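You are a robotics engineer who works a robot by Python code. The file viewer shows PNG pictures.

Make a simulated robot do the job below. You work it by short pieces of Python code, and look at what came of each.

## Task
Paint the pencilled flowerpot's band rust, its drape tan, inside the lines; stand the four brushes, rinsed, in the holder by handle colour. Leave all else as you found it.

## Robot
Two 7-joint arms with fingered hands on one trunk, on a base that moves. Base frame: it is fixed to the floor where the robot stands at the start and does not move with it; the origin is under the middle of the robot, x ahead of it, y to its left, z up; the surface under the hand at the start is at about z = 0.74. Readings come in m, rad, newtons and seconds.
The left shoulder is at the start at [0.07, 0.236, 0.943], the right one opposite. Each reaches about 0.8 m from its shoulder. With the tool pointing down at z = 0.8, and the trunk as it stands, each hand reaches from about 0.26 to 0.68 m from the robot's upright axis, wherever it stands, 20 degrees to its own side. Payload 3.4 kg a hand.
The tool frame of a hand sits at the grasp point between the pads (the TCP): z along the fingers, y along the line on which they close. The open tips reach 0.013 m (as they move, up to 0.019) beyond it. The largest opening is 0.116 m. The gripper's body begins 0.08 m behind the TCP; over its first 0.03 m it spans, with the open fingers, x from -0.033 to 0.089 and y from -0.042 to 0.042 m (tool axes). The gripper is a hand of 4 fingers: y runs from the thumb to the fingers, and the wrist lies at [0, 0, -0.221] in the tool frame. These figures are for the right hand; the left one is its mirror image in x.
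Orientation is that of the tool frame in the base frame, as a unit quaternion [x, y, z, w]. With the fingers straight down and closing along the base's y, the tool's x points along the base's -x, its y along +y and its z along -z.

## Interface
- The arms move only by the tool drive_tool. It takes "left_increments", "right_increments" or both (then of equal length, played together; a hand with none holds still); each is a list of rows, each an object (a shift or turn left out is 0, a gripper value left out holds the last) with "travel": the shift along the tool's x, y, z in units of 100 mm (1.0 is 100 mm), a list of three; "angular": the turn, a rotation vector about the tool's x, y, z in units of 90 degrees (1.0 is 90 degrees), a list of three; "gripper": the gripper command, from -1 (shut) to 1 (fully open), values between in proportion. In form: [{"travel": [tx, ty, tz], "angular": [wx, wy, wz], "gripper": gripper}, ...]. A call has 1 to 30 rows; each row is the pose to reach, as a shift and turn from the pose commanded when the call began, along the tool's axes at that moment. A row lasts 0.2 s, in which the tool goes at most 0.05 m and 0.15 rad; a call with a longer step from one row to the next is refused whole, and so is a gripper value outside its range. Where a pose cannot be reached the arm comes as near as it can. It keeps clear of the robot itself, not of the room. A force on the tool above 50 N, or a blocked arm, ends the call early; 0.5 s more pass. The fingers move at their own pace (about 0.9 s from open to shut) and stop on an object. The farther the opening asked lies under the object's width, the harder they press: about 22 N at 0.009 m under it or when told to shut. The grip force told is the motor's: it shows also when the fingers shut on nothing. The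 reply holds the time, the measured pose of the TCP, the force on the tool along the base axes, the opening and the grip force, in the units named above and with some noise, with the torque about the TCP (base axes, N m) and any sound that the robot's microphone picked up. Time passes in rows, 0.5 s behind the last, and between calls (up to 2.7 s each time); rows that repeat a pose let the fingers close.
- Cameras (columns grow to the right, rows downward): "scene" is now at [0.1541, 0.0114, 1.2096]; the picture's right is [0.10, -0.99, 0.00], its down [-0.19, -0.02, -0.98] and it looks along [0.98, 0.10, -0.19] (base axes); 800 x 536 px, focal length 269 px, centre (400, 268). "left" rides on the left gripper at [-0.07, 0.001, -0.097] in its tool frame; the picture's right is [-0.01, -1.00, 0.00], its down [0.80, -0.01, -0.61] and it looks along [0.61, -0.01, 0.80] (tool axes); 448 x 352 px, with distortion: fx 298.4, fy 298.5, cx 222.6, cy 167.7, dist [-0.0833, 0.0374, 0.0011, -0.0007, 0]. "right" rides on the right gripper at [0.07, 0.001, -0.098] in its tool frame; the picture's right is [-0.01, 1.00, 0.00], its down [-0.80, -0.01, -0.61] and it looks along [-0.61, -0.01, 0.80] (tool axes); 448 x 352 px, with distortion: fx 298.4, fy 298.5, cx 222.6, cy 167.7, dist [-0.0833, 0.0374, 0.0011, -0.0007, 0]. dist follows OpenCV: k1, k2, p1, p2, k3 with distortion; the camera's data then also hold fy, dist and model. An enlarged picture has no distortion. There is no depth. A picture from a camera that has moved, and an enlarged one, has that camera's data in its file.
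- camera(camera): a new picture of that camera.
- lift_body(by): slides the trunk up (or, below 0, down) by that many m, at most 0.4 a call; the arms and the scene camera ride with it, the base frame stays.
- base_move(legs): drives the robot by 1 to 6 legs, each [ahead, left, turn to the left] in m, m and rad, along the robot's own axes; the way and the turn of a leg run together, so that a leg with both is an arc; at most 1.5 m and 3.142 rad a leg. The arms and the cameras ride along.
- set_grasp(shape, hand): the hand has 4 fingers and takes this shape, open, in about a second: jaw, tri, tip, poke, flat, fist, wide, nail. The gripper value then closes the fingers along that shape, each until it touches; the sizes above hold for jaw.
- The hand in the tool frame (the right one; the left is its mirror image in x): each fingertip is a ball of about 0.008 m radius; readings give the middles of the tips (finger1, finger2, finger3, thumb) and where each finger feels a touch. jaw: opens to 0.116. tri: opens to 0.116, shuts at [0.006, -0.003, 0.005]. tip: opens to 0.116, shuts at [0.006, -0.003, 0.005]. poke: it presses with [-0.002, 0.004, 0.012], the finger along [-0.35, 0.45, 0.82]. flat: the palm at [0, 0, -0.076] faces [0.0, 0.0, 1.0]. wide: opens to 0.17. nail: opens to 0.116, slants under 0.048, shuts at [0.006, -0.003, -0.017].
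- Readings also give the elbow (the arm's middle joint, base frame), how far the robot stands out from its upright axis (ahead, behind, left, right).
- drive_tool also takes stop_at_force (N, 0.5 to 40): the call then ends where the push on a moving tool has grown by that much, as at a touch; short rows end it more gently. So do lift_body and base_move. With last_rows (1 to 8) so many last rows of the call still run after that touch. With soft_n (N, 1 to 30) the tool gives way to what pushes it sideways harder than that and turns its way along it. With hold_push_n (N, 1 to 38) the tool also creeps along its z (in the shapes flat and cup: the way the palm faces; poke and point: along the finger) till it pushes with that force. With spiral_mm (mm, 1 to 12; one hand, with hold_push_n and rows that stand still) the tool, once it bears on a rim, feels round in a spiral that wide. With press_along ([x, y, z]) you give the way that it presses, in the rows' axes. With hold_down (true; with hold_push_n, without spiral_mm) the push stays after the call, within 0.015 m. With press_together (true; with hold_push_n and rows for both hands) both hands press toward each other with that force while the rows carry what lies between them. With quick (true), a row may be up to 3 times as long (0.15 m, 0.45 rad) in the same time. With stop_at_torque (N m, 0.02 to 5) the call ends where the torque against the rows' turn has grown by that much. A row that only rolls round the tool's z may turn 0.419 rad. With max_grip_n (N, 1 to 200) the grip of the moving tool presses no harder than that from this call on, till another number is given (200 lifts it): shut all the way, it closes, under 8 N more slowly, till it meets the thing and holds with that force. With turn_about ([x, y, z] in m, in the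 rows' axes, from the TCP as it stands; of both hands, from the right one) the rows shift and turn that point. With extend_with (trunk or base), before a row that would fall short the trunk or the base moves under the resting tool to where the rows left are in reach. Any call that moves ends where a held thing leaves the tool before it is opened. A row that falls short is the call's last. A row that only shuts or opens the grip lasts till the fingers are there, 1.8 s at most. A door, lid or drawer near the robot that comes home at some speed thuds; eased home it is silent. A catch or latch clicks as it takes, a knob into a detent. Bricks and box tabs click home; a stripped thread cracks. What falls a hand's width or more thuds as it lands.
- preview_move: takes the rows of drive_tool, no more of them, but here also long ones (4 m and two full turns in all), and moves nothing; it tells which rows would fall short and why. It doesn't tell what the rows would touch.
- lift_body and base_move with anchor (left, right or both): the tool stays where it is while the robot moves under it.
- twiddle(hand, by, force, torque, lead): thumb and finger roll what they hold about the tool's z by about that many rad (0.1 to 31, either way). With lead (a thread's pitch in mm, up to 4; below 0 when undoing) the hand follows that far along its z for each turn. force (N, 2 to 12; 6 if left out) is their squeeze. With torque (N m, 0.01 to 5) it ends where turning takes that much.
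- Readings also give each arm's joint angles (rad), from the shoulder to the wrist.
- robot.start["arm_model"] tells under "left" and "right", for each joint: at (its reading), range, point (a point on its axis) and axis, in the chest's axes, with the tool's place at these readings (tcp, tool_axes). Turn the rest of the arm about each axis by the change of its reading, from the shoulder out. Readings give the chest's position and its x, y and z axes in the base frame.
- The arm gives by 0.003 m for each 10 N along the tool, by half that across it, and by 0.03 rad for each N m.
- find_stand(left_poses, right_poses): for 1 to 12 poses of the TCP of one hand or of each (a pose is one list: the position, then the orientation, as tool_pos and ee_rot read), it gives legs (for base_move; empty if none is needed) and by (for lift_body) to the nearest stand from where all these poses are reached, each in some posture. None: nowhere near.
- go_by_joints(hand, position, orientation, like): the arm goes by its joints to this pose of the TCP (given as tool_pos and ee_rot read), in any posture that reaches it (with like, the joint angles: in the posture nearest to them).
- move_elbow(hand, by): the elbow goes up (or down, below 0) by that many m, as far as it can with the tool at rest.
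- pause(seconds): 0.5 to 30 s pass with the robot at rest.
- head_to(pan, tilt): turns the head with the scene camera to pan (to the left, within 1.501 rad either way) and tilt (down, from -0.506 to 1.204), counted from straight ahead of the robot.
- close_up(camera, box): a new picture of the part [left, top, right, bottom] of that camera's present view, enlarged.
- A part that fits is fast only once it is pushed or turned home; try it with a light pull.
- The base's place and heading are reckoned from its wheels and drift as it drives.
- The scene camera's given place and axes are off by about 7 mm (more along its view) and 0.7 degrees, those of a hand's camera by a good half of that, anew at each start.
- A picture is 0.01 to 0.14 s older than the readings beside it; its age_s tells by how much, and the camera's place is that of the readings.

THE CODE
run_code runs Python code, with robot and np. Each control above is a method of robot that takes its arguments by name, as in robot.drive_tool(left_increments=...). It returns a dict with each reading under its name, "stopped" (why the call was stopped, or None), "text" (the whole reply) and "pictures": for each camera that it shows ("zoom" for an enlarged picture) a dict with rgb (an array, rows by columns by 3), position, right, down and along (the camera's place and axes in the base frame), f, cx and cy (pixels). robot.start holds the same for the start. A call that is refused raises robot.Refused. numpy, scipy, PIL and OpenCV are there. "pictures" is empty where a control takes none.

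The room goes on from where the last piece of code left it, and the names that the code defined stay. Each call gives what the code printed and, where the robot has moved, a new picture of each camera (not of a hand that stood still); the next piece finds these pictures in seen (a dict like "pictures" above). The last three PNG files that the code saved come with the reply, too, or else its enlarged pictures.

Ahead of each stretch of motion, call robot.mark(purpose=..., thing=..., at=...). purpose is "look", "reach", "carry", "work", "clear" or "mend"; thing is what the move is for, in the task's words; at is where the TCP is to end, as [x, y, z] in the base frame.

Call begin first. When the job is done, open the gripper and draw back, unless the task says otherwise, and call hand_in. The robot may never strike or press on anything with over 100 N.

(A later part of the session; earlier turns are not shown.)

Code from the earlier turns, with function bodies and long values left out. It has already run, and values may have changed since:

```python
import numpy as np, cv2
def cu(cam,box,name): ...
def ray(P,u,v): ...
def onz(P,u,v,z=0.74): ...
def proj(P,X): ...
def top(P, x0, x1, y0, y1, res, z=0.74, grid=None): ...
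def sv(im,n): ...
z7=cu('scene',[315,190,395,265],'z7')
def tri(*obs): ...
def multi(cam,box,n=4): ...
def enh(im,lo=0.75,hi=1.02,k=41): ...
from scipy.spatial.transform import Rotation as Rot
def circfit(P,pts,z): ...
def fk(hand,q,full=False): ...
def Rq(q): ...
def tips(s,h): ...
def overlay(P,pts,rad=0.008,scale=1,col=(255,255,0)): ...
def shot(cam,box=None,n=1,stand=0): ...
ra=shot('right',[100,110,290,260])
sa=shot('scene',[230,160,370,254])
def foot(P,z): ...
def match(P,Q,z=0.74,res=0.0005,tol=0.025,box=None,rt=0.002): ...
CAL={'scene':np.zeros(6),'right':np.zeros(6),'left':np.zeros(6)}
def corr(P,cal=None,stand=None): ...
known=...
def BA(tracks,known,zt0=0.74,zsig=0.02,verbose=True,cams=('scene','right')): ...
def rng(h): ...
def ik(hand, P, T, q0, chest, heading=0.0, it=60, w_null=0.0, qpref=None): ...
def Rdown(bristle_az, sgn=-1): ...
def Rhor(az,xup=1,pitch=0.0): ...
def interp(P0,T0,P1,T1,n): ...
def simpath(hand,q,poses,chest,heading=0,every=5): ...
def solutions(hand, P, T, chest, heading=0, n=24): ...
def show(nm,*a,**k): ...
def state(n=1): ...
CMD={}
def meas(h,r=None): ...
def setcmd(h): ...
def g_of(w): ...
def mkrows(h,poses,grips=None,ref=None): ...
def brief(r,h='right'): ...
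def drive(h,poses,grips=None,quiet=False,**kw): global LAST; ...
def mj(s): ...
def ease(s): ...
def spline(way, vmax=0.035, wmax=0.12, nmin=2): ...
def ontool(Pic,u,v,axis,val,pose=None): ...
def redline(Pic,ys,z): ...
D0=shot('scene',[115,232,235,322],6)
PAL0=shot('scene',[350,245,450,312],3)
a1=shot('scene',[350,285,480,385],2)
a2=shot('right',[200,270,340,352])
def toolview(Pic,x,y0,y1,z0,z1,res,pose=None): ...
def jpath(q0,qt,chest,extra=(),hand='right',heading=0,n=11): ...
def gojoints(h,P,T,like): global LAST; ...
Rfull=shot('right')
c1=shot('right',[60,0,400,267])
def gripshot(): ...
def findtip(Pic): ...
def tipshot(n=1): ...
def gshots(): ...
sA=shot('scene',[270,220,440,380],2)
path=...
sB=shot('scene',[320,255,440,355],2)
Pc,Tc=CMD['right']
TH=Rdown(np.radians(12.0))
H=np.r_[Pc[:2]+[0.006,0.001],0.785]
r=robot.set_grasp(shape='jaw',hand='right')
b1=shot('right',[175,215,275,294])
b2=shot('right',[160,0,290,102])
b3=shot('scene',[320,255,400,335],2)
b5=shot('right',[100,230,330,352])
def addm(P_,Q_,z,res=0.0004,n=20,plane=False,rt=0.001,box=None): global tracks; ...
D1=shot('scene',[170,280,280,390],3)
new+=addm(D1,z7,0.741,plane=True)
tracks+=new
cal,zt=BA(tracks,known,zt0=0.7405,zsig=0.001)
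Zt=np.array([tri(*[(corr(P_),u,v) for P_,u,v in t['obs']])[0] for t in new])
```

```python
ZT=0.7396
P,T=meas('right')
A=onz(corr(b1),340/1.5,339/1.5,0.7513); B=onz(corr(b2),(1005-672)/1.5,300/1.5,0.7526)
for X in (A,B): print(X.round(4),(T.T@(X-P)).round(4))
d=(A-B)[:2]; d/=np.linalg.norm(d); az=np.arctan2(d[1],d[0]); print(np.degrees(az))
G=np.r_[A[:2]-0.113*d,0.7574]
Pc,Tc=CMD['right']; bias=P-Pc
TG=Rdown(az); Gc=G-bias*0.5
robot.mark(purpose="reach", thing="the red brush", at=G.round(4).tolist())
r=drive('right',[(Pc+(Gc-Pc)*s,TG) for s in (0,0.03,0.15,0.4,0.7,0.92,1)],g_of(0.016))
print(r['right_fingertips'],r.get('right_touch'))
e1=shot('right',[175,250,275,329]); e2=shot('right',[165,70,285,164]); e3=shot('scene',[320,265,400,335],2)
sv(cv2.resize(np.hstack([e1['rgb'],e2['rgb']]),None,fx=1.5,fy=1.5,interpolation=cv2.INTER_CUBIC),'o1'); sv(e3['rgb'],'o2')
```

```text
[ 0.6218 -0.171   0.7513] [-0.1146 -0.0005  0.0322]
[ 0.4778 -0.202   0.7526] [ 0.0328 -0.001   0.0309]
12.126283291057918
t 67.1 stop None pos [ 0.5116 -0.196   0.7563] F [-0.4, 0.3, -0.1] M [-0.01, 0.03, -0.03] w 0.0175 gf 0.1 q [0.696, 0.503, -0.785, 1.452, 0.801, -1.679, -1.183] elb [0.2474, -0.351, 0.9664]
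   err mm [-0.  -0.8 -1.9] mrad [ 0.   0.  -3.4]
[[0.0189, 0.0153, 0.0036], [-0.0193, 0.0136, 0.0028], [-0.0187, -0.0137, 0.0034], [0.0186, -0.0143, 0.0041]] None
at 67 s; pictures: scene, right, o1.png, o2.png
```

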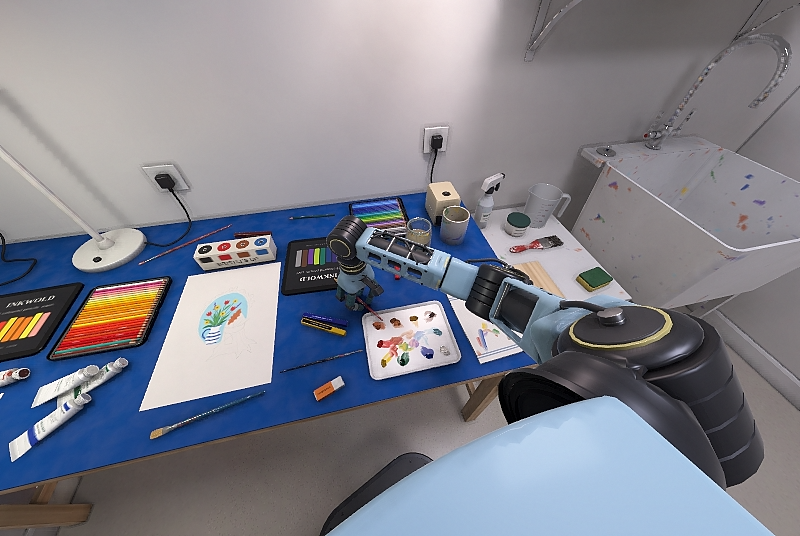

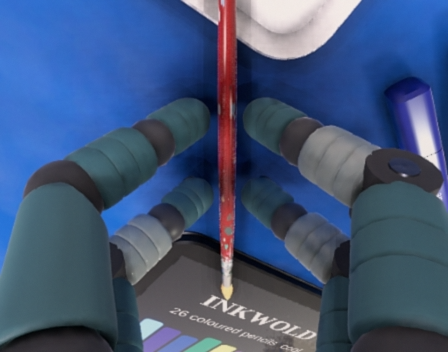

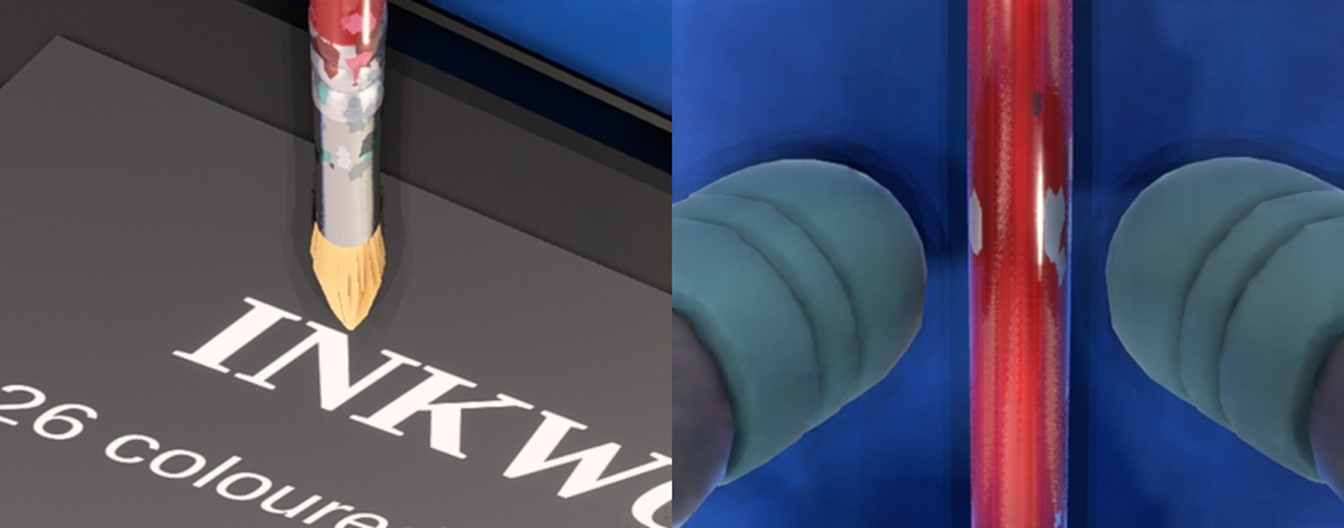

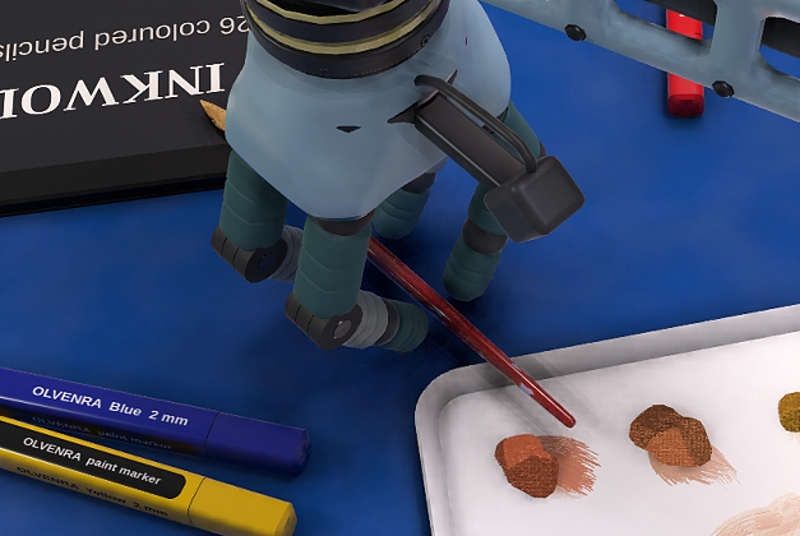

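```python
P,T=meas('right')
for nm,a,b in [('dark spot',((1016-672)/1.5,346/1.5),((1037-672)/1.5,104/1.5)),('left spot',((972-672)/1.5,438/1.5),((976-672)/1.5,222/1.5))]:
    X,e=tri((corr(b2),*a),(corr(e2),*b)); print(nm,X,e,T.T@(X-P))
X,e=tri((corr(b1),340/1.5,339/1.5),(corr(e1),351/1.5,330/1.5),(corr(e3),200,100)); print('tip',X,e,T.T@(X-P))
```

```text
dark spot [ 0.4847 -0.1997  0.7424] [0.0003, 0.0003] [0.0270837  0.00194252 0.0139    ]
left spot [ 0.4931 -0.2022  0.7446] [0.0003, 0.0003] [ 0.01938222 -0.00224045  0.0117    ]
tip [ 0.6221 -0.1712  0.7509] [0.0003, 0.0003, 0.0001] [-0.11323997  0.00141411  0.0054    ]
at 67 s; pictures: none, as the robot has not moved
```

```python
X,e=tri((corr(e2),(1052-672)/1.5,228/1.5),(corr(e3),467,335)); print('blue spot',X,e,T.T@(X-P))
def tipshot(n=1): return shot('right',[187,262,267,325],n)
def gshots(): return [shot('right',[185,85,275,155]),shot('right',[185,160,275,230]),tipshot()]
G0=gshots()
Pc,Tc=CMD['right']
r=drive('right',[(Pc,Tc)]*3,-1,max_grip_n=4)
print(r['right_fingertips'],r.get('right_touch'))
G1=gshots()
sv(np.vstack([np.hstack([g['rgb'] for g in G]) for G in (G0,G1)]),'o1')
```

```text
blue spot [ 0.4819 -0.2003  0.7542] [0.0056, 0.0056] [0.02994725 0.00193449 0.0021    ]
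t 68.4 stop None pos [ 0.5115 -0.1961  0.7563] F [0.2, -0.4, -0.2] M [0.03, 0.02, -0.05] w 0.0034 gf 4.1 q [0.696, 0.503, -0.785, 1.452, 0.801, -1.679, -1.183] elb [0.2474, -0.351, 0.9664]
   err mm [-0.1 -0.9 -1.9] mrad [ 0.   0.  -3.4]
[[0.0196, 0.0099, 0.0051], [-0.0192, 0.0104, 0.0039], [-0.0192, -0.0091, 0.0042], [0.0193, -0.0091, 0.0039]] [[0.0181, 0.0036, 0.0044], [-0.019, 0.0046, 0.0041], [-0.0192, -0.003, 0.0039], [0.0185, -0.0033, 0.0039]]
at 68 s; pictures: scene, right, o1.png
```

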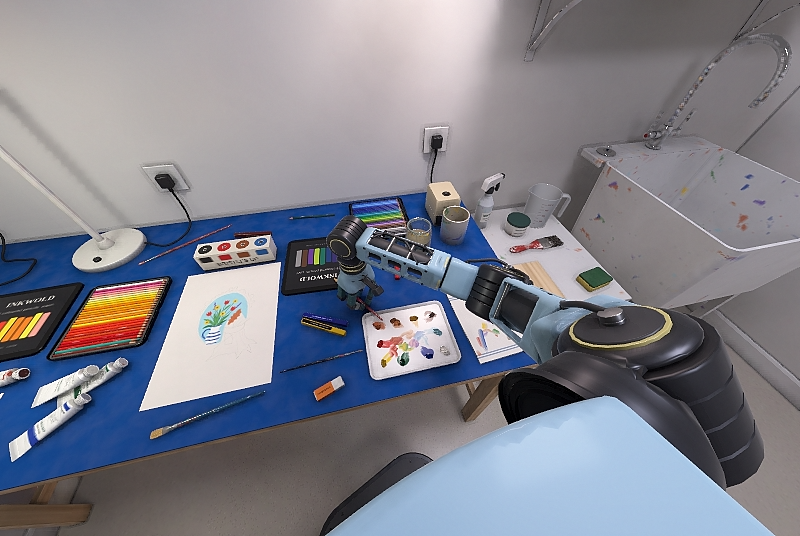

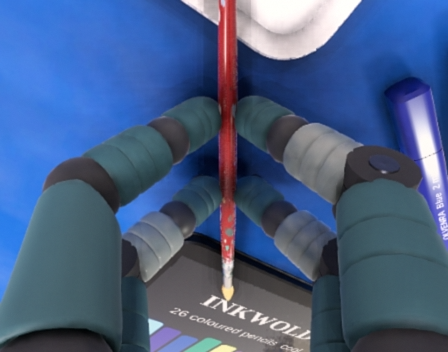

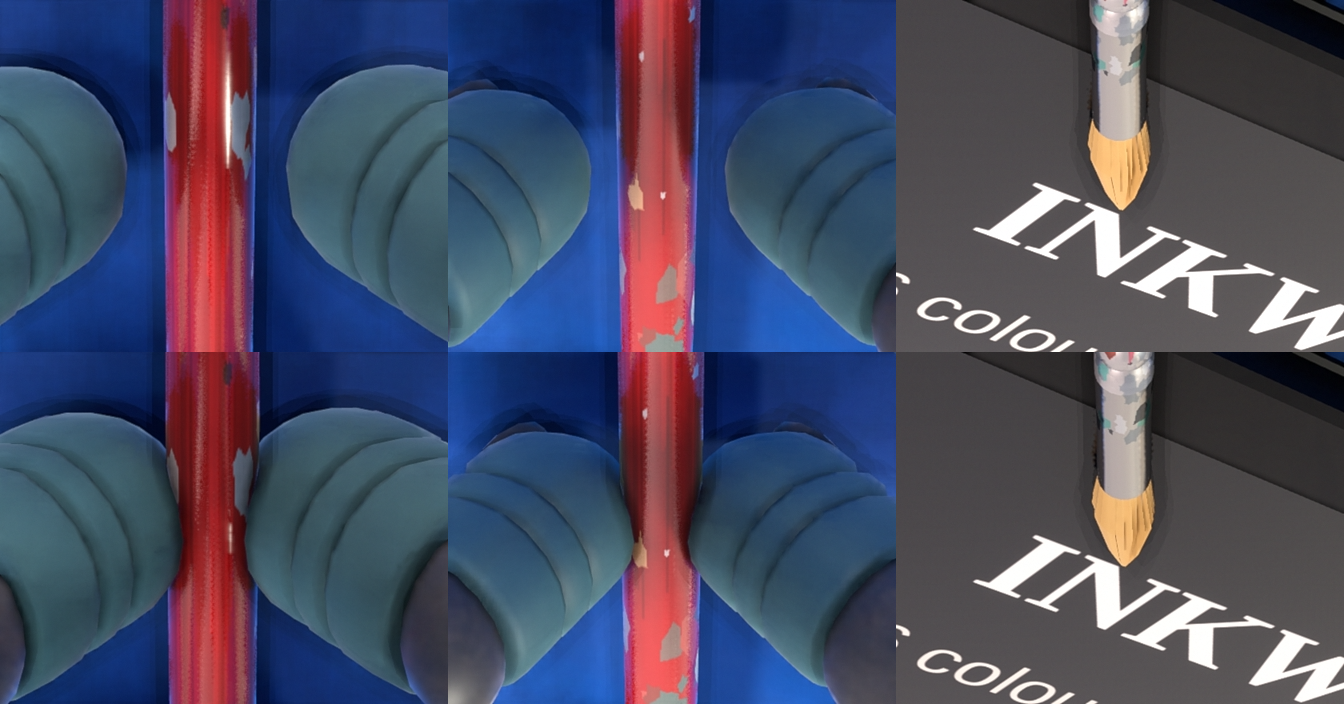

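```python
Pc,Tc=CMD['right']
r=drive('right',[(Pc+[0,0,z],Tc) for z in (0.002,0.005,0.007)])
print(r['right_fingertips'],r.get('right_touch'))
G2=gshots()
r=robot.pause(seconds=4); LAST=r; brief(r)
print(r['right_fingertips'],r.get('right_touch'))
G3=gshots()
sv(np.vstack([np.hstack([g['rgb'] for g in G]) for G in (G1,G2,G3)]),'o1')
print([findtip(G[2]) for G in (G1,G2,G3)])
```

```text
t 69.6 stop None pos [ 0.5118 -0.1939  0.7643] F [-0.5, 0.1, -0.5] M [0.02, 0.0, 0.02] w 0.0034 gf 4.1 q [0.707, 0.503, -0.782, 1.461, 0.808, -1.696, -1.18] elb [0.2456, -0.3486, 0.9661]
   err mm [ 0.2  1.3 -0.9] mrad [ 0.   0.  -3.4]
[[0.0196, 0.0099, 0.0051], [-0.0192, 0.0104, 0.0039], [-0.0192, -0.0091, 0.0042], [0.0193, -0.0091, 0.0039]] [[0.0196, 0.0041, 0.0045], [-0.0192, 0.0043, 0.0043], [-0.0186, -0.0023, 0.0042], [0.019, -0.0027, 0.0048]]
t 73.6 stop None pos [ 0.5114 -0.1939  0.7644] F [-0.7, 0.3, -0.3] M [-0.02, -0.02, 0.02] w 0.003 gf 3.4 q [0.705, 0.504, -0.78, 1.463, 0.808, -1.696, -1.18] elb [0.2488, -0.348, 0.9664]
[[0.0184, 0.009, 0.0038], [-0.0192, 0.0104, 0.0039], [-0.0192, -0.0091, 0.0042], [0.0182, -0.0108, 0.0051]] [[0.0184, 0.0031, 0.0037], [-0.0193, 0.0042, 0.0041], [-0.0173, -0.0035, 0.005], [0.0187, -0.0038, 0.0036]]
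[(np.float64(228.0), np.float64(214.5)), (np.float64(226.33333333333334), np.float64(216.5)), (np.float64(237.69230769230768), np.float64(211.5))]
at 74 s; pictures: scene, right, o1.png
```

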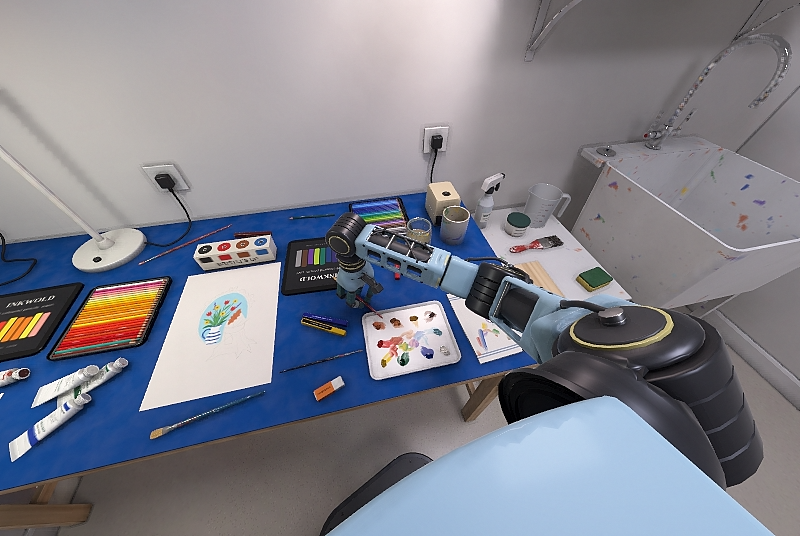

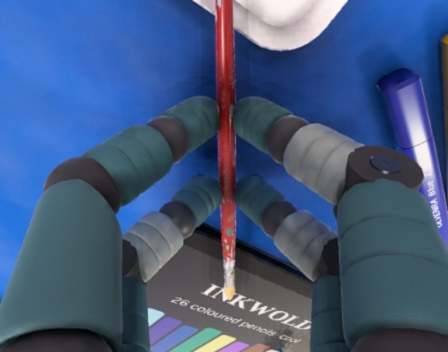

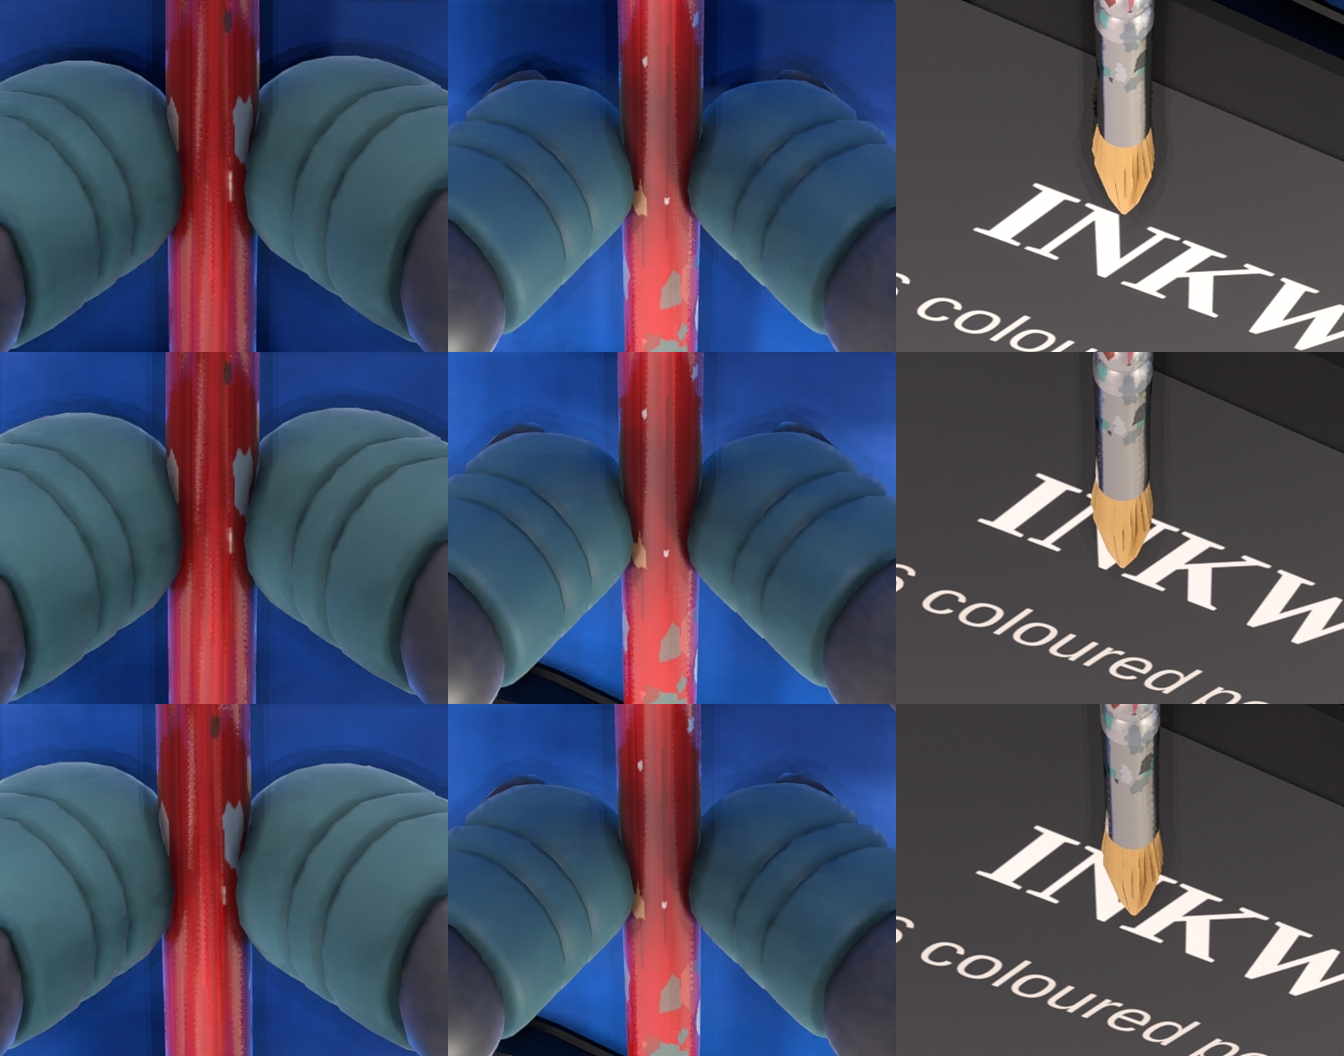

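```python
r=robot.pause(seconds=6); LAST=r; brief(r)
print(r['right_fingertips'],r.get('right_touch'))
G4=gshots()
sv(np.vstack([np.hstack([g['rgb'] for g in G]) for G in (G3,G4)]),'o1')
print([findtip(G[2]) for G in (G3,G4)])
```

```text
t 79.6 stop None pos [ 0.5114 -0.1939  0.7644] F [0.2, -0.9, 0.8] M [-0.03, 0.0, 0.01] w 0.0027 gf 4.0 q [0.705, 0.504, -0.78, 1.463, 0.808, -1.696, -1.18] elb [0.2488, -0.348, 0.9664]
[[0.0184, 0.009, 0.0038], [-0.0192, 0.0104, 0.0039], [-0.0189, -0.0096, 0.0039], [0.0187, -0.0088, 0.0047]] [[0.0181, 0.0037, 0.0041], [-0.019, 0.0045, 0.0038], [-0.0196, -0.0033, 0.0046], [0.0187, -0.0031, 0.0035]]
[(np.float64(237.69230769230768), np.float64(211.5)), (np.float64(234.3), np.float64(210.5))]
at 80 s; pictures: scene, o1.png
```

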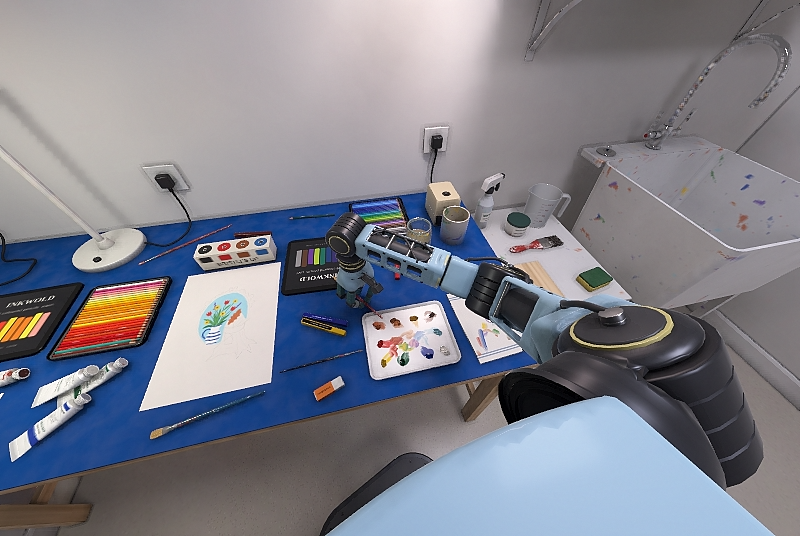

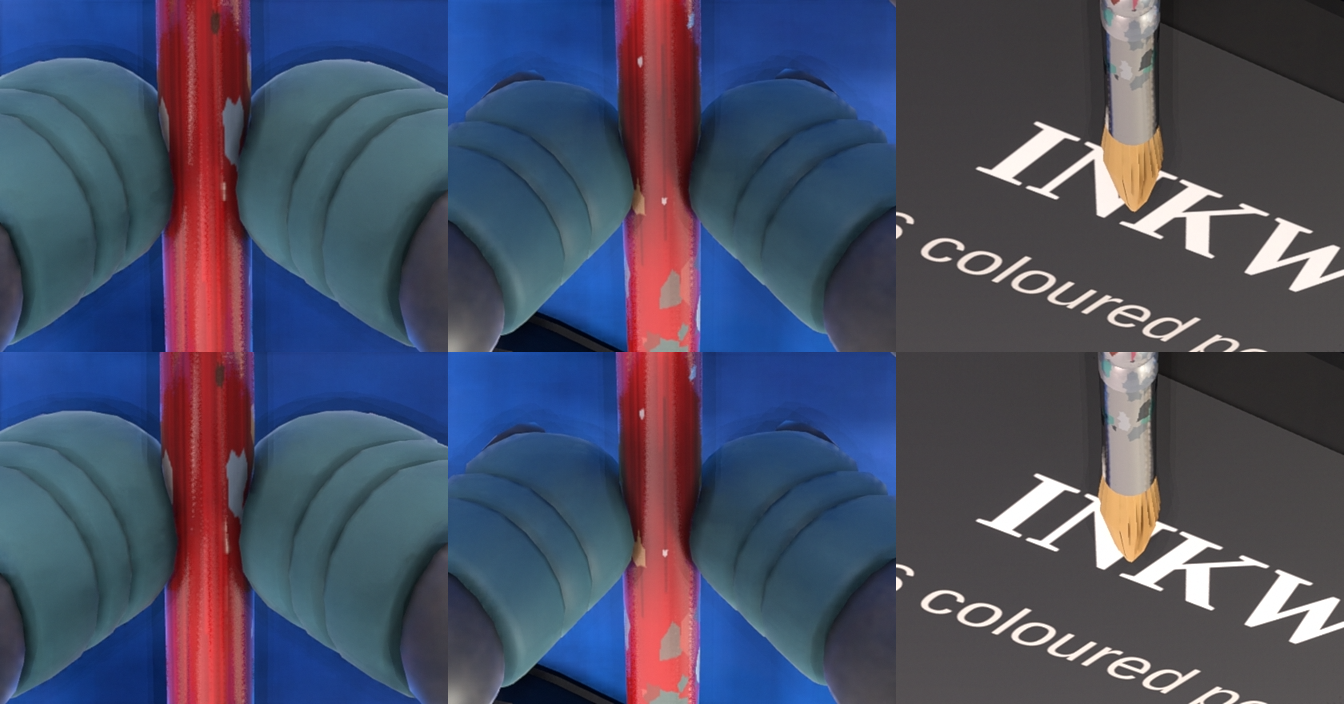

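```python
Pc,Tc=CMD['right']
r=drive('right',[(Pc,Tc)]*6,-1,max_grip_n=9)
print(r['right_fingertips'],r.get('right_touch'))
G5=gshots()
r=robot.pause(seconds=3); LAST=r; brief(r)
print(r['right_fingertips'],r.get('right_touch'))
G6=gshots()
sv(np.vstack([np.hstack([g['rgb'] for g in G]) for G in (G4,G5,G6)]),'o1')
print([findtip(G[2]) for G in (G4,G5,G6)])
```

```text
t 80.9 stop None pos [ 0.5114 -0.1939  0.7644] F [0.7, -0.6, -0.1] M [0.01, 0.0, 0.0] w 0.002 gf 8.7 q [0.705, 0.504, -0.78, 1.463, 0.808, -1.696, -1.18] elb [0.2488, -0.348, 0.9664]
   err mm [-0.2  1.3 -0.8] mrad [ 0.   0.  -3.4]
[[0.0189, 0.0099, 0.0052], [-0.0192, 0.0104, 0.0039], [-0.0189, -0.0096, 0.0039], [0.0187, -0.0088, 0.0047]] [[0.0187, 0.0043, 0.0033], [-0.0185, 0.0042, 0.0044], [-0.0187, -0.0026, 0.0052], [0.0189, -0.0033, 0.0035]]
t 83.9 stop None pos [ 0.5114 -0.1939  0.7644] F [-0.6, 0.1, 0.1] M [-0.01, -0.01, -0.01] w 0.002 gf 8.4 q [0.705, 0.504, -0.78, 1.463, 0.808, -1.696, -1.18] elb [0.2488, -0.348, 0.9664]
[[0.0189, 0.0099, 0.0052], [-0.0192, 0.0104, 0.0039], [-0.0189, -0.0096, 0.0039], [0.0187, -0.0088, 0.0047]] [[0.019, 0.0041, 0.0027], [-0.0191, 0.0041, 0.0048], [-0.0189, -0.0033, 0.0052], [0.0196, -0.0031, 0.0037]]
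[(np.float64(234.3), np.float64(210.5)), (np.float64(224.66666666666666), np.float64(205.5)), (np.float64(225.33333333333334), np.float64(205.5))]
at 84 s; pictures: scene, o1.png
```

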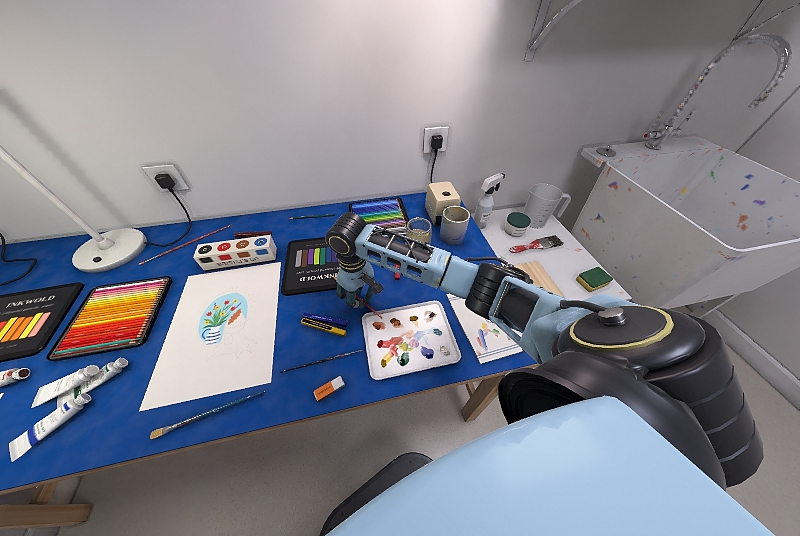

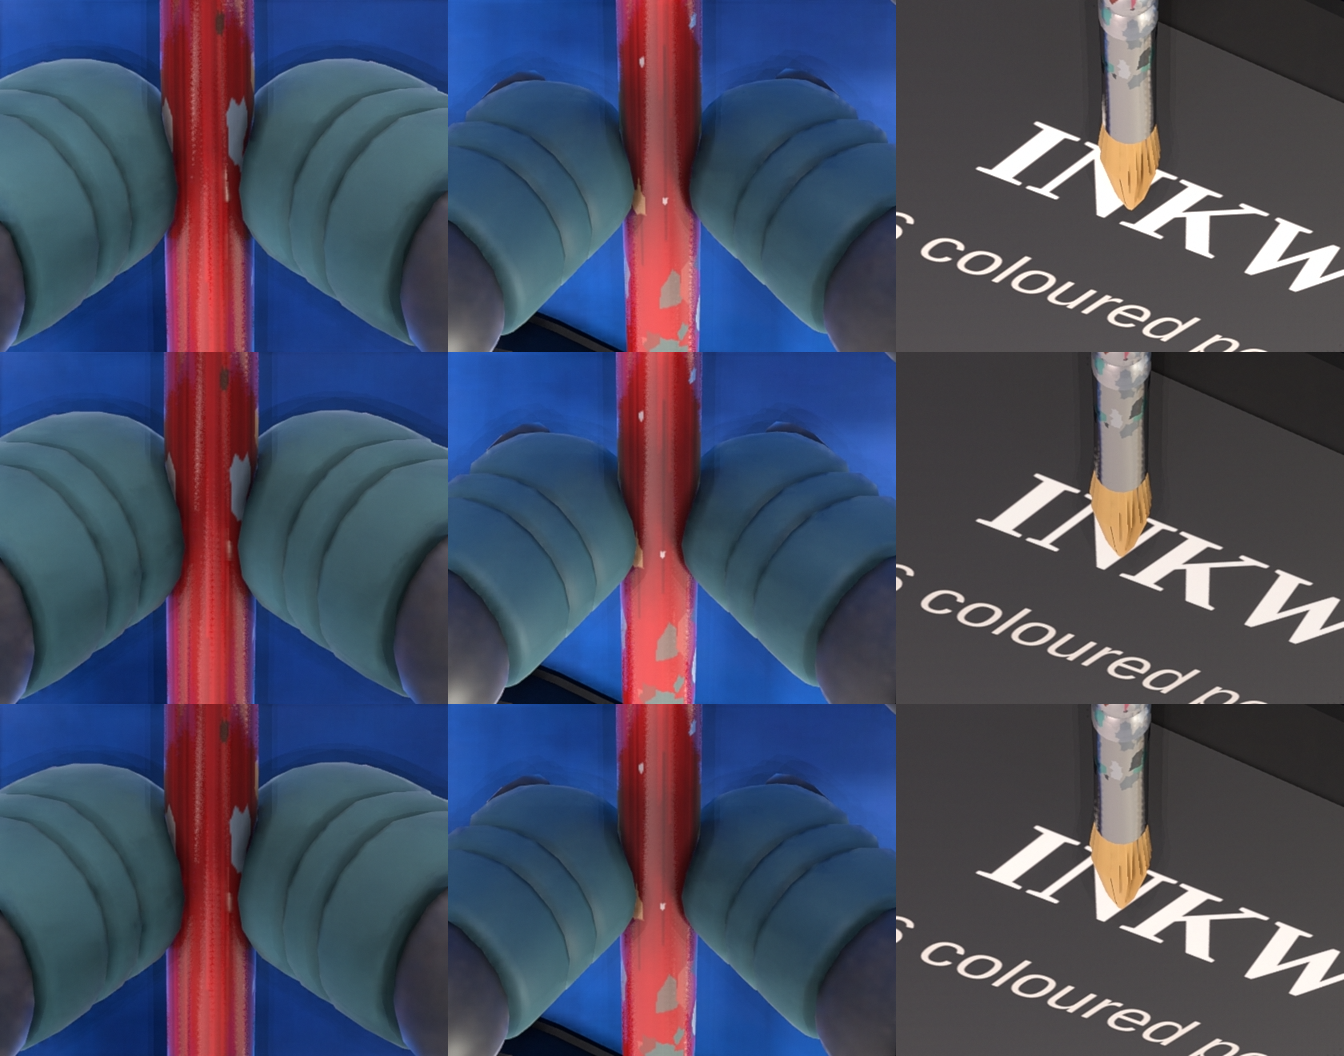

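```python
sT=shot('scene',[315,262,375,312],2); sv(sT['rgb'],'o2')
P,T=meas('right')
tipT=ontool(G6[2],225.3,205.5,0,-0.1132); print(tipT)
rustP=onz(corr(PAL0),160,240,0.746); tanP=onz(corr(PAL0),353,205,0.746); print(rustP,tanP)
ch1=np.array(LAST['chest position'])
TP=Rhor(np.radians(45)); hov=np.r_[rustP[:2],ZT+0.035]; PP=hov-TP@tipT
q0=np.array(LAST['right_joint angles']); qt=np.array([-0.56,0.51,0.15,2.14,2.06,-0.63,0.03])
qt,e=ik('right',PP,TP,qt,ch1); print(qt.round(2),e)
Pc,Tc=CMD['right']
way=[(Pc,Tc),(Pc+[0,0,0.035],Tc)]
for s in (0.25,0.5,0.75):
    t=fk('right',q0+(qt-q0)*s)[1]; t=Rot.from_matrix(t).as_matrix()
    p=Pc+(PP-Pc)*s; p[2]={0.25:0.86,0.5:0.90,0.75:0.915}[s]; p[1]+=0.05*np.sin(np.pi*s); way.append((p,t))
way.append((PP,TP))
path=spline(way,vmax=0.03,wmax=0.115); print(len(path))
q=q0
for i,(p,t) in enumerate(path):
    q,e=ik('right',p,t,q,ch1)
    if i%3==0 or i==len(path)-1: print(i,q.round(2),round(e,4),'tip',(p+t@tipT).round(3),'end',(p+t@[0.087,0,0.004]).round(3),'cam',(p+t@[0.089,0,-0.1]).round(3))
if len(path)<=30: print(robot.preview_move(right_increments=mkrows('right',path))['text'])
```

```text
[-0.1132     -0.0012914   0.00604932]
[ 0.42526679 -0.19400522  0.746     ] [ 0.40838385 -0.23883472  0.746     ]
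[-0.57  0.46  0.19  2.07  2.11 -0.72 -0.06] 2.235006266654652e-05
28
0 [ 0.72  0.5  -0.78  1.46  0.82 -1.72 -1.18] 0.0001 tip [ 0.623 -0.173  0.769] end [ 0.427 -0.213  0.771] cam [ 0.425 -0.214  0.875]
3 [ 0.72  0.53 -0.64  1.53  0.98 -1.79 -1.1 ] 0.0 tip [ 0.621 -0.178  0.817] end [ 0.422 -0.197  0.822] cam [ 0.423 -0.215  0.924]
6 [ 0.6   0.53 -0.44  1.59  1.17 -1.76 -0.95] 0.0 tip [ 0.607 -0.173  0.836] end [ 0.408 -0.159  0.854] cam [ 0.41  -0.205  0.947]
9 [ 0.47  0.52 -0.25  1.65  1.32 -1.71 -0.78] 0.0 tip [ 0.59  -0.178  0.844] end [ 0.4   -0.133  0.889] cam [ 0.4   -0.201  0.968]
12 [ 0.31  0.47 -0.08  1.73  1.44 -1.64 -0.59] 0.0 tip [ 0.568 -0.184  0.844] end [ 0.399 -0.115  0.926] cam [ 0.391 -0.198  0.987]
15 [ 0.14  0.4   0.08  1.82  1.53 -1.54 -0.41] 0.0 tip [ 0.54  -0.189  0.834] end [ 0.402 -0.11   0.956] cam [ 0.382 -0.203  0.999]
18 [-0.04  0.31  0.21  1.92  1.58 -1.44 -0.23] 0.0 tip [ 0.508 -0.194  0.823] end [ 0.408 -0.12   0.98 ] cam [ 0.374 -0.215  1.007]
21 [-0.2   0.18  0.31  2.01  1.62 -1.33 -0.06] 0.0 tip [ 0.474 -0.194  0.808] end [ 0.416 -0.141  0.993] cam [ 0.366 -0.231  1.006]
24 [-0.35  0.05  0.39  2.06  1.65 -1.22  0.06] 0.0 tip [ 0.441 -0.194  0.787] end [ 0.423 -0.175  0.985] cam [ 0.357 -0.256  0.99 ]
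27 [-0.42 -0.02  0.41  2.07  1.67 -1.16  0.12] 0.0 tip [ 0.425 -0.194  0.775] end [ 0.425 -0.196  0.975] cam [ 0.351 -0.27   0.977]
every row is in reach
right fingertips at the last pose, as now bent (base frame): [[0.432, -0.202, 0.906], [0.432, -0.204, 0.868], [0.418, -0.19, 0.868], [0.419, -0.189, 0.906]]
at 84 s; pictures: scene, o2.png
```

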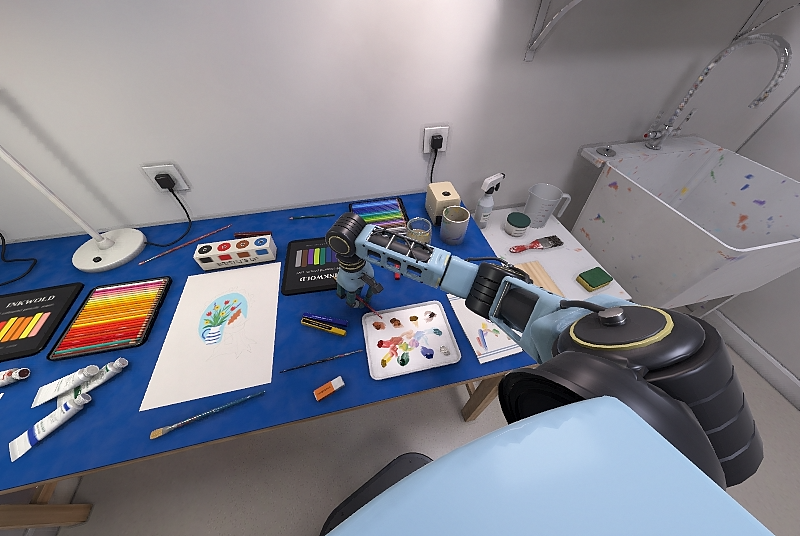

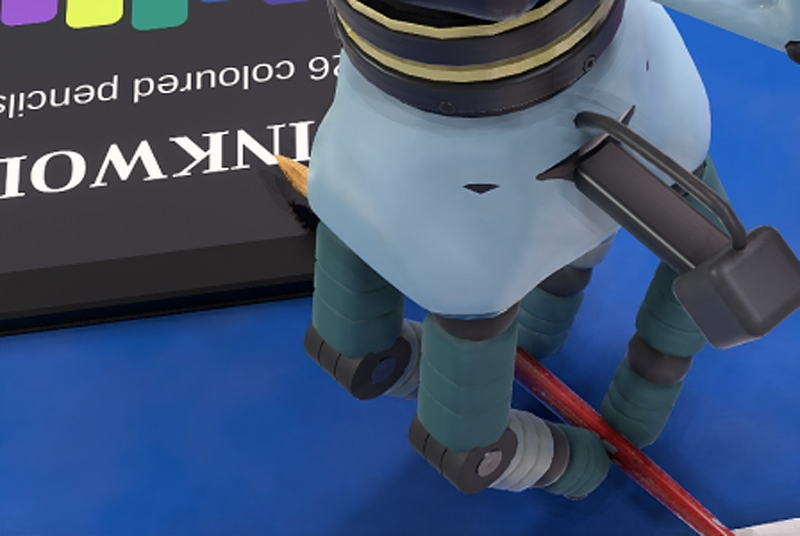

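```python
robot.mark(purpose="carry", thing="the red brush to the rust paint", at=PP.round(4).tolist())
r=drive('right',path)
print(r['right_fingertips'],r.get('right_touch'))
G7=gshots(); sv(np.hstack([g['rgb'] for g in G7]),'o1'); print(findtip(G7[2]))
sT=shot('scene',[355,285,425,345],2); sv(sT['rgb'],'o2')
sU=shot('scene',[300,262,370,310],2); sv(sU['rgb'],'o3')
```

```text
t 89.2 stop stopped in row 25 (right hand): the held thing left the tool; the commanded pose is now the measured one pos [ 0.4372 -0.1721  0.9098] F [0.6, 0.2, 0.9] M [-0.03, 0.01, 0.03] w 0.0 gf 6.3 q [-0.255, 0.176, 0.321, 2.037, 1.642, -1.272, -0.024] elb [0.0275, -0.2931, 0.877]
   err mm [15.3 27.1 22. ] mrad [-274.6 -204.7  253.1]
[[0.0194, 0.0052, 0.0045], [-0.0193, 0.007, 0.0046], [-0.0192, -0.0062, 0.005], [0.0183, -0.0063, 0.0054]] None
Traceback (most recent call last):
  File "code62", line 5, in <module>
    G7=gshots(); sv(np.hstack([g['rgb'] for g in G7]),'o1'); print(findtip(G7[2]))
                                                                   ~~~~~~~^^^^^^^
  File "code46", line 7, in findtip
    k=1+np.argmax(stt[1:,4]); ys,xs=np.where(lab==k); y=ys.max(); return xs[ys>=y-1].mean(),y+0.5
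        ~~~~~~~~~^^^^^^^^^^^
ValueError: attempt to get argmax of an empty sequence
at 90 s; pictures: scene, right, o1.png
```

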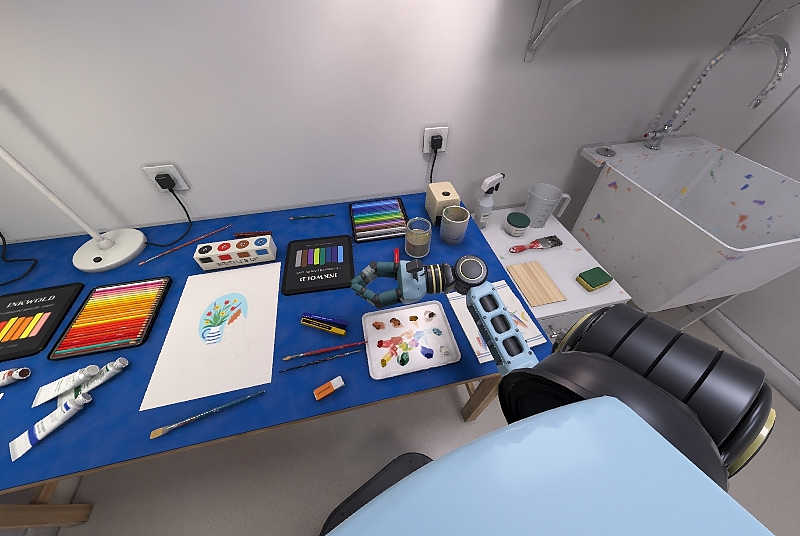

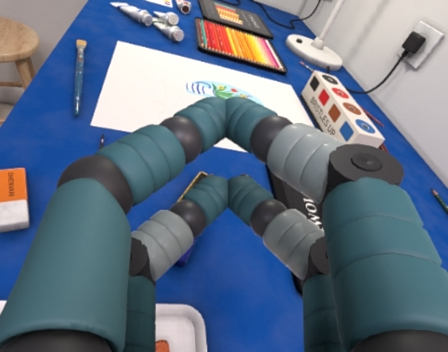

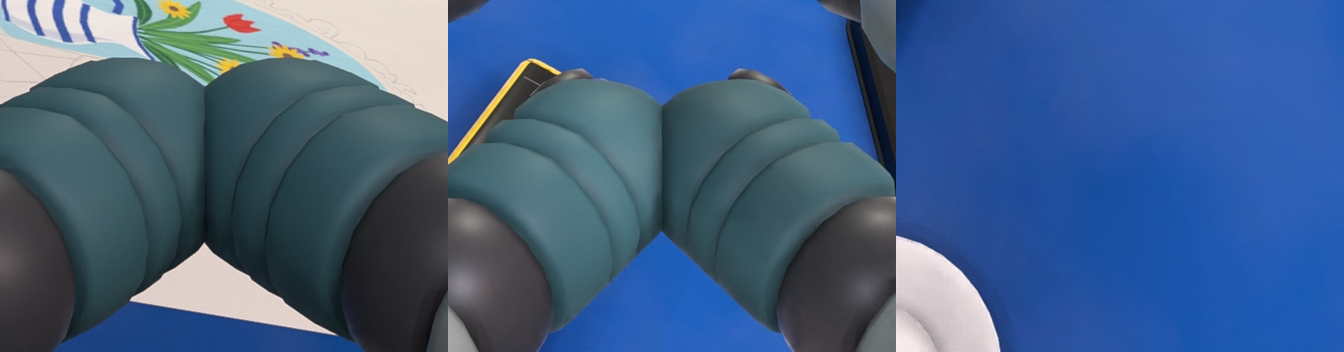

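```python
sA=shot('scene',[265,305,385,385],2); sv(sA['rgb'],'o1')
sv(np.hstack([top(corr(sA),0.36,0.56,-0.2,0.1,0.0004,0.743,grid=0.02)]),'o2')
sU=shot('scene',[280,232,370,302],2); sv(sU['rgb'],'o3')
print(LAST['text'])
```

```text
time: 89.2
left_tool_pos: [0.4668, 0.3278, 1.1431]
left_ee_rot: [0.0, 1.0, -0.001, -0.001]
left_ft_force: [-0.3, 0.6, -0.4]
left_moment: [-0.02, 0.02, 0.03]
left_gripper_width: 0.1162
left_grasp_force: 0.0
left_shape: jaw
left_fingertips: [[-0.019, 0.0659, 0.0057], [0.0191, 0.0661, 0.005], [0.0191, -0.0666, 0.005], [-0.0189, -0.0667, 0.0052]]
left_joint angles: [2.084, 0.998, -1.573, 1.506, 1.84, -2.012, 2.14]
left_elbow: [0.22, 0.4496, 1.227]
right_tool_pos: [0.4372, -0.1721, 0.9098]
right_ee_rot: [0.575, 0.463, 0.634, -0.23]
right_ft_force: [0.6, 0.2, 0.9]
right_moment: [-0.03, 0.01, 0.03]
right_gripper_width: 0.0
right_grasp_force: 6.3
right_shape: jaw
right_fingertips: [[0.0194, 0.0052, 0.0045], [-0.0193, 0.007, 0.0046], [-0.0192, -0.0062, 0.005], [0.0183, -0.0063, 0.0054]]
right_joint angles: [-0.255, 0.176, 0.321, 2.037, 1.642, -1.272, -0.024]
right_elbow: [0.0275, -0.2931, 0.877]
right joints allow a turn about the tool's z of: [2.967, -2.967]
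trunk travel left (down, up): [-0.651, 0.289]
robot x, y, heading: [-0.0018, -0.0006, -0.001]
stands out: [0.562, 0.263, 0.513, 0.416]
chest position: [0.0022, 0.0008, 1.1442]
chest axes: [[1.0, 0.0, -0.0025], [0.0, 1.0, -0.0002], [0.0025, 0.0002, 1.0]]
head pan, tilt: [-0.599, 0.852]
heard: thud
stopped in row 25 (right hand): the held thing left the tool; the commanded pose is now the measured one
at 90 s; pictures: o1.png, o2.png, o3.png
```

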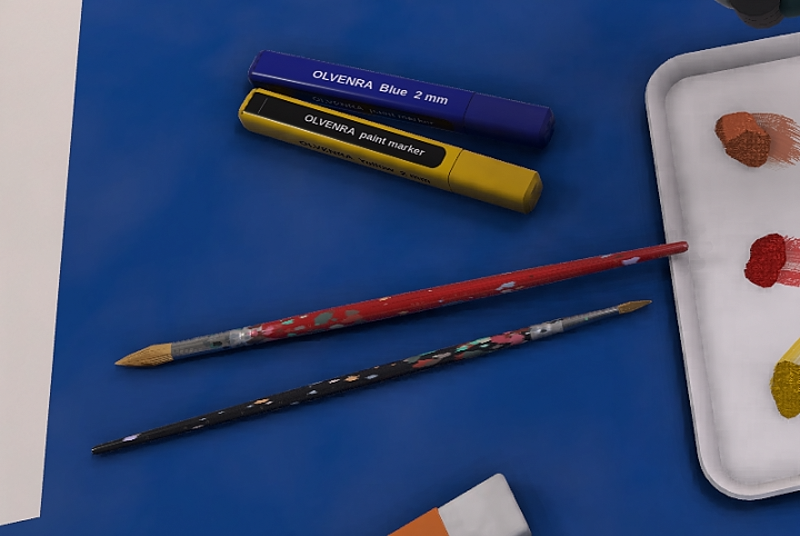

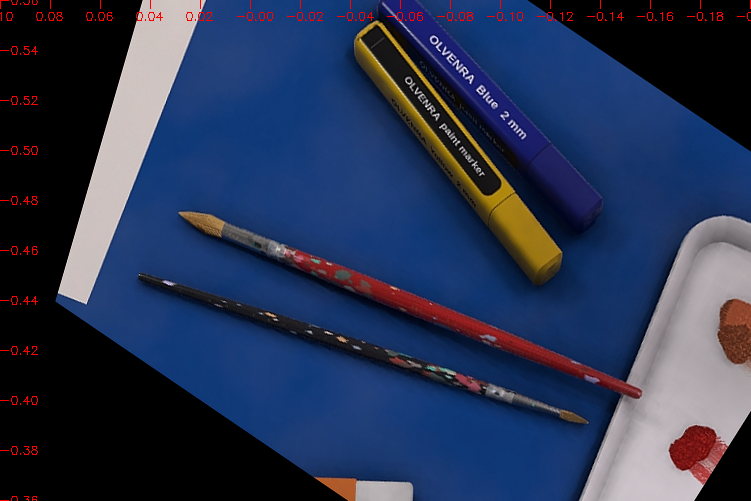

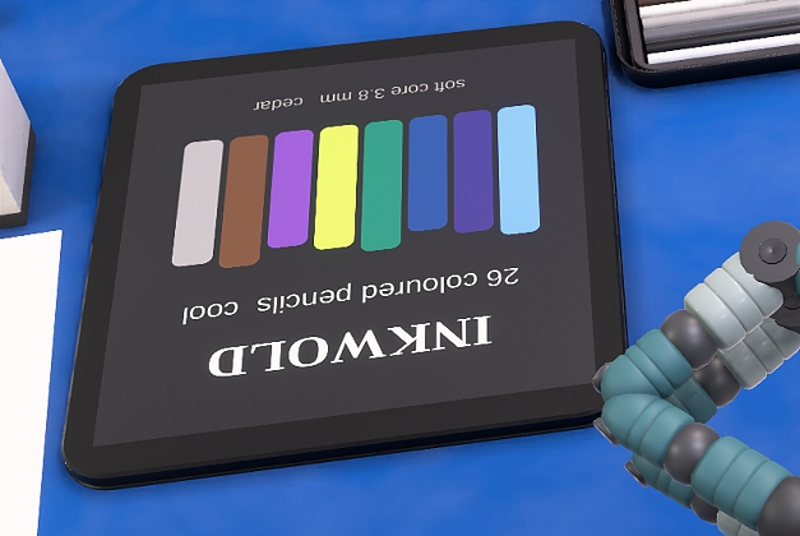

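```python
robot.mark(purpose="mend", thing="the red brush", at=meas('right')[0].round(4).tolist())
r=robot.set_grasp(shape='flat',hand='right'); LAST=r
print(r['right_fingertips'],r['right_gripper_width'])
p1=shot('scene',[335,245,435,325])
Pc,Tc=CMD['right']
r=drive('right',[(Pc,Tc)]*2,-1)
print(r['right_fingertips'],r['right_gripper_width'])
p2=shot('scene',[335,245,435,325])
sv(np.hstack([p1['rgb'],p2['rgb']]),'o1')
```

```text
[[0.0194, 0.0297, 0.015], [-0.0185, 0.01, 0.0129], [-0.0188, -0.0111, 0.0131], [0.0188, 0.02, 0.0021]] 0.0
t 91.1 stop None pos [ 0.4369 -0.1721  0.9103] F [0.1, 0.3, 0.1] M [0.01, 0.05, 0.01] w 0.0 gf 0.2 q [-0.251, 0.18, 0.321, 2.032, 1.646, -1.278, -0.031] elb [0.0317, -0.2943, 0.8787]
   err mm [-0.3  0.   0.5] mrad [-3.7 -5.6  7.4]
[[0.0186, 0.0289, 0.0148], [-0.0185, 0.01, 0.0129], [-0.0189, -0.0105, 0.0132], [0.019, 0.0191, 0.0036]] 0.0
at 91 s; pictures: scene, o1.png
```

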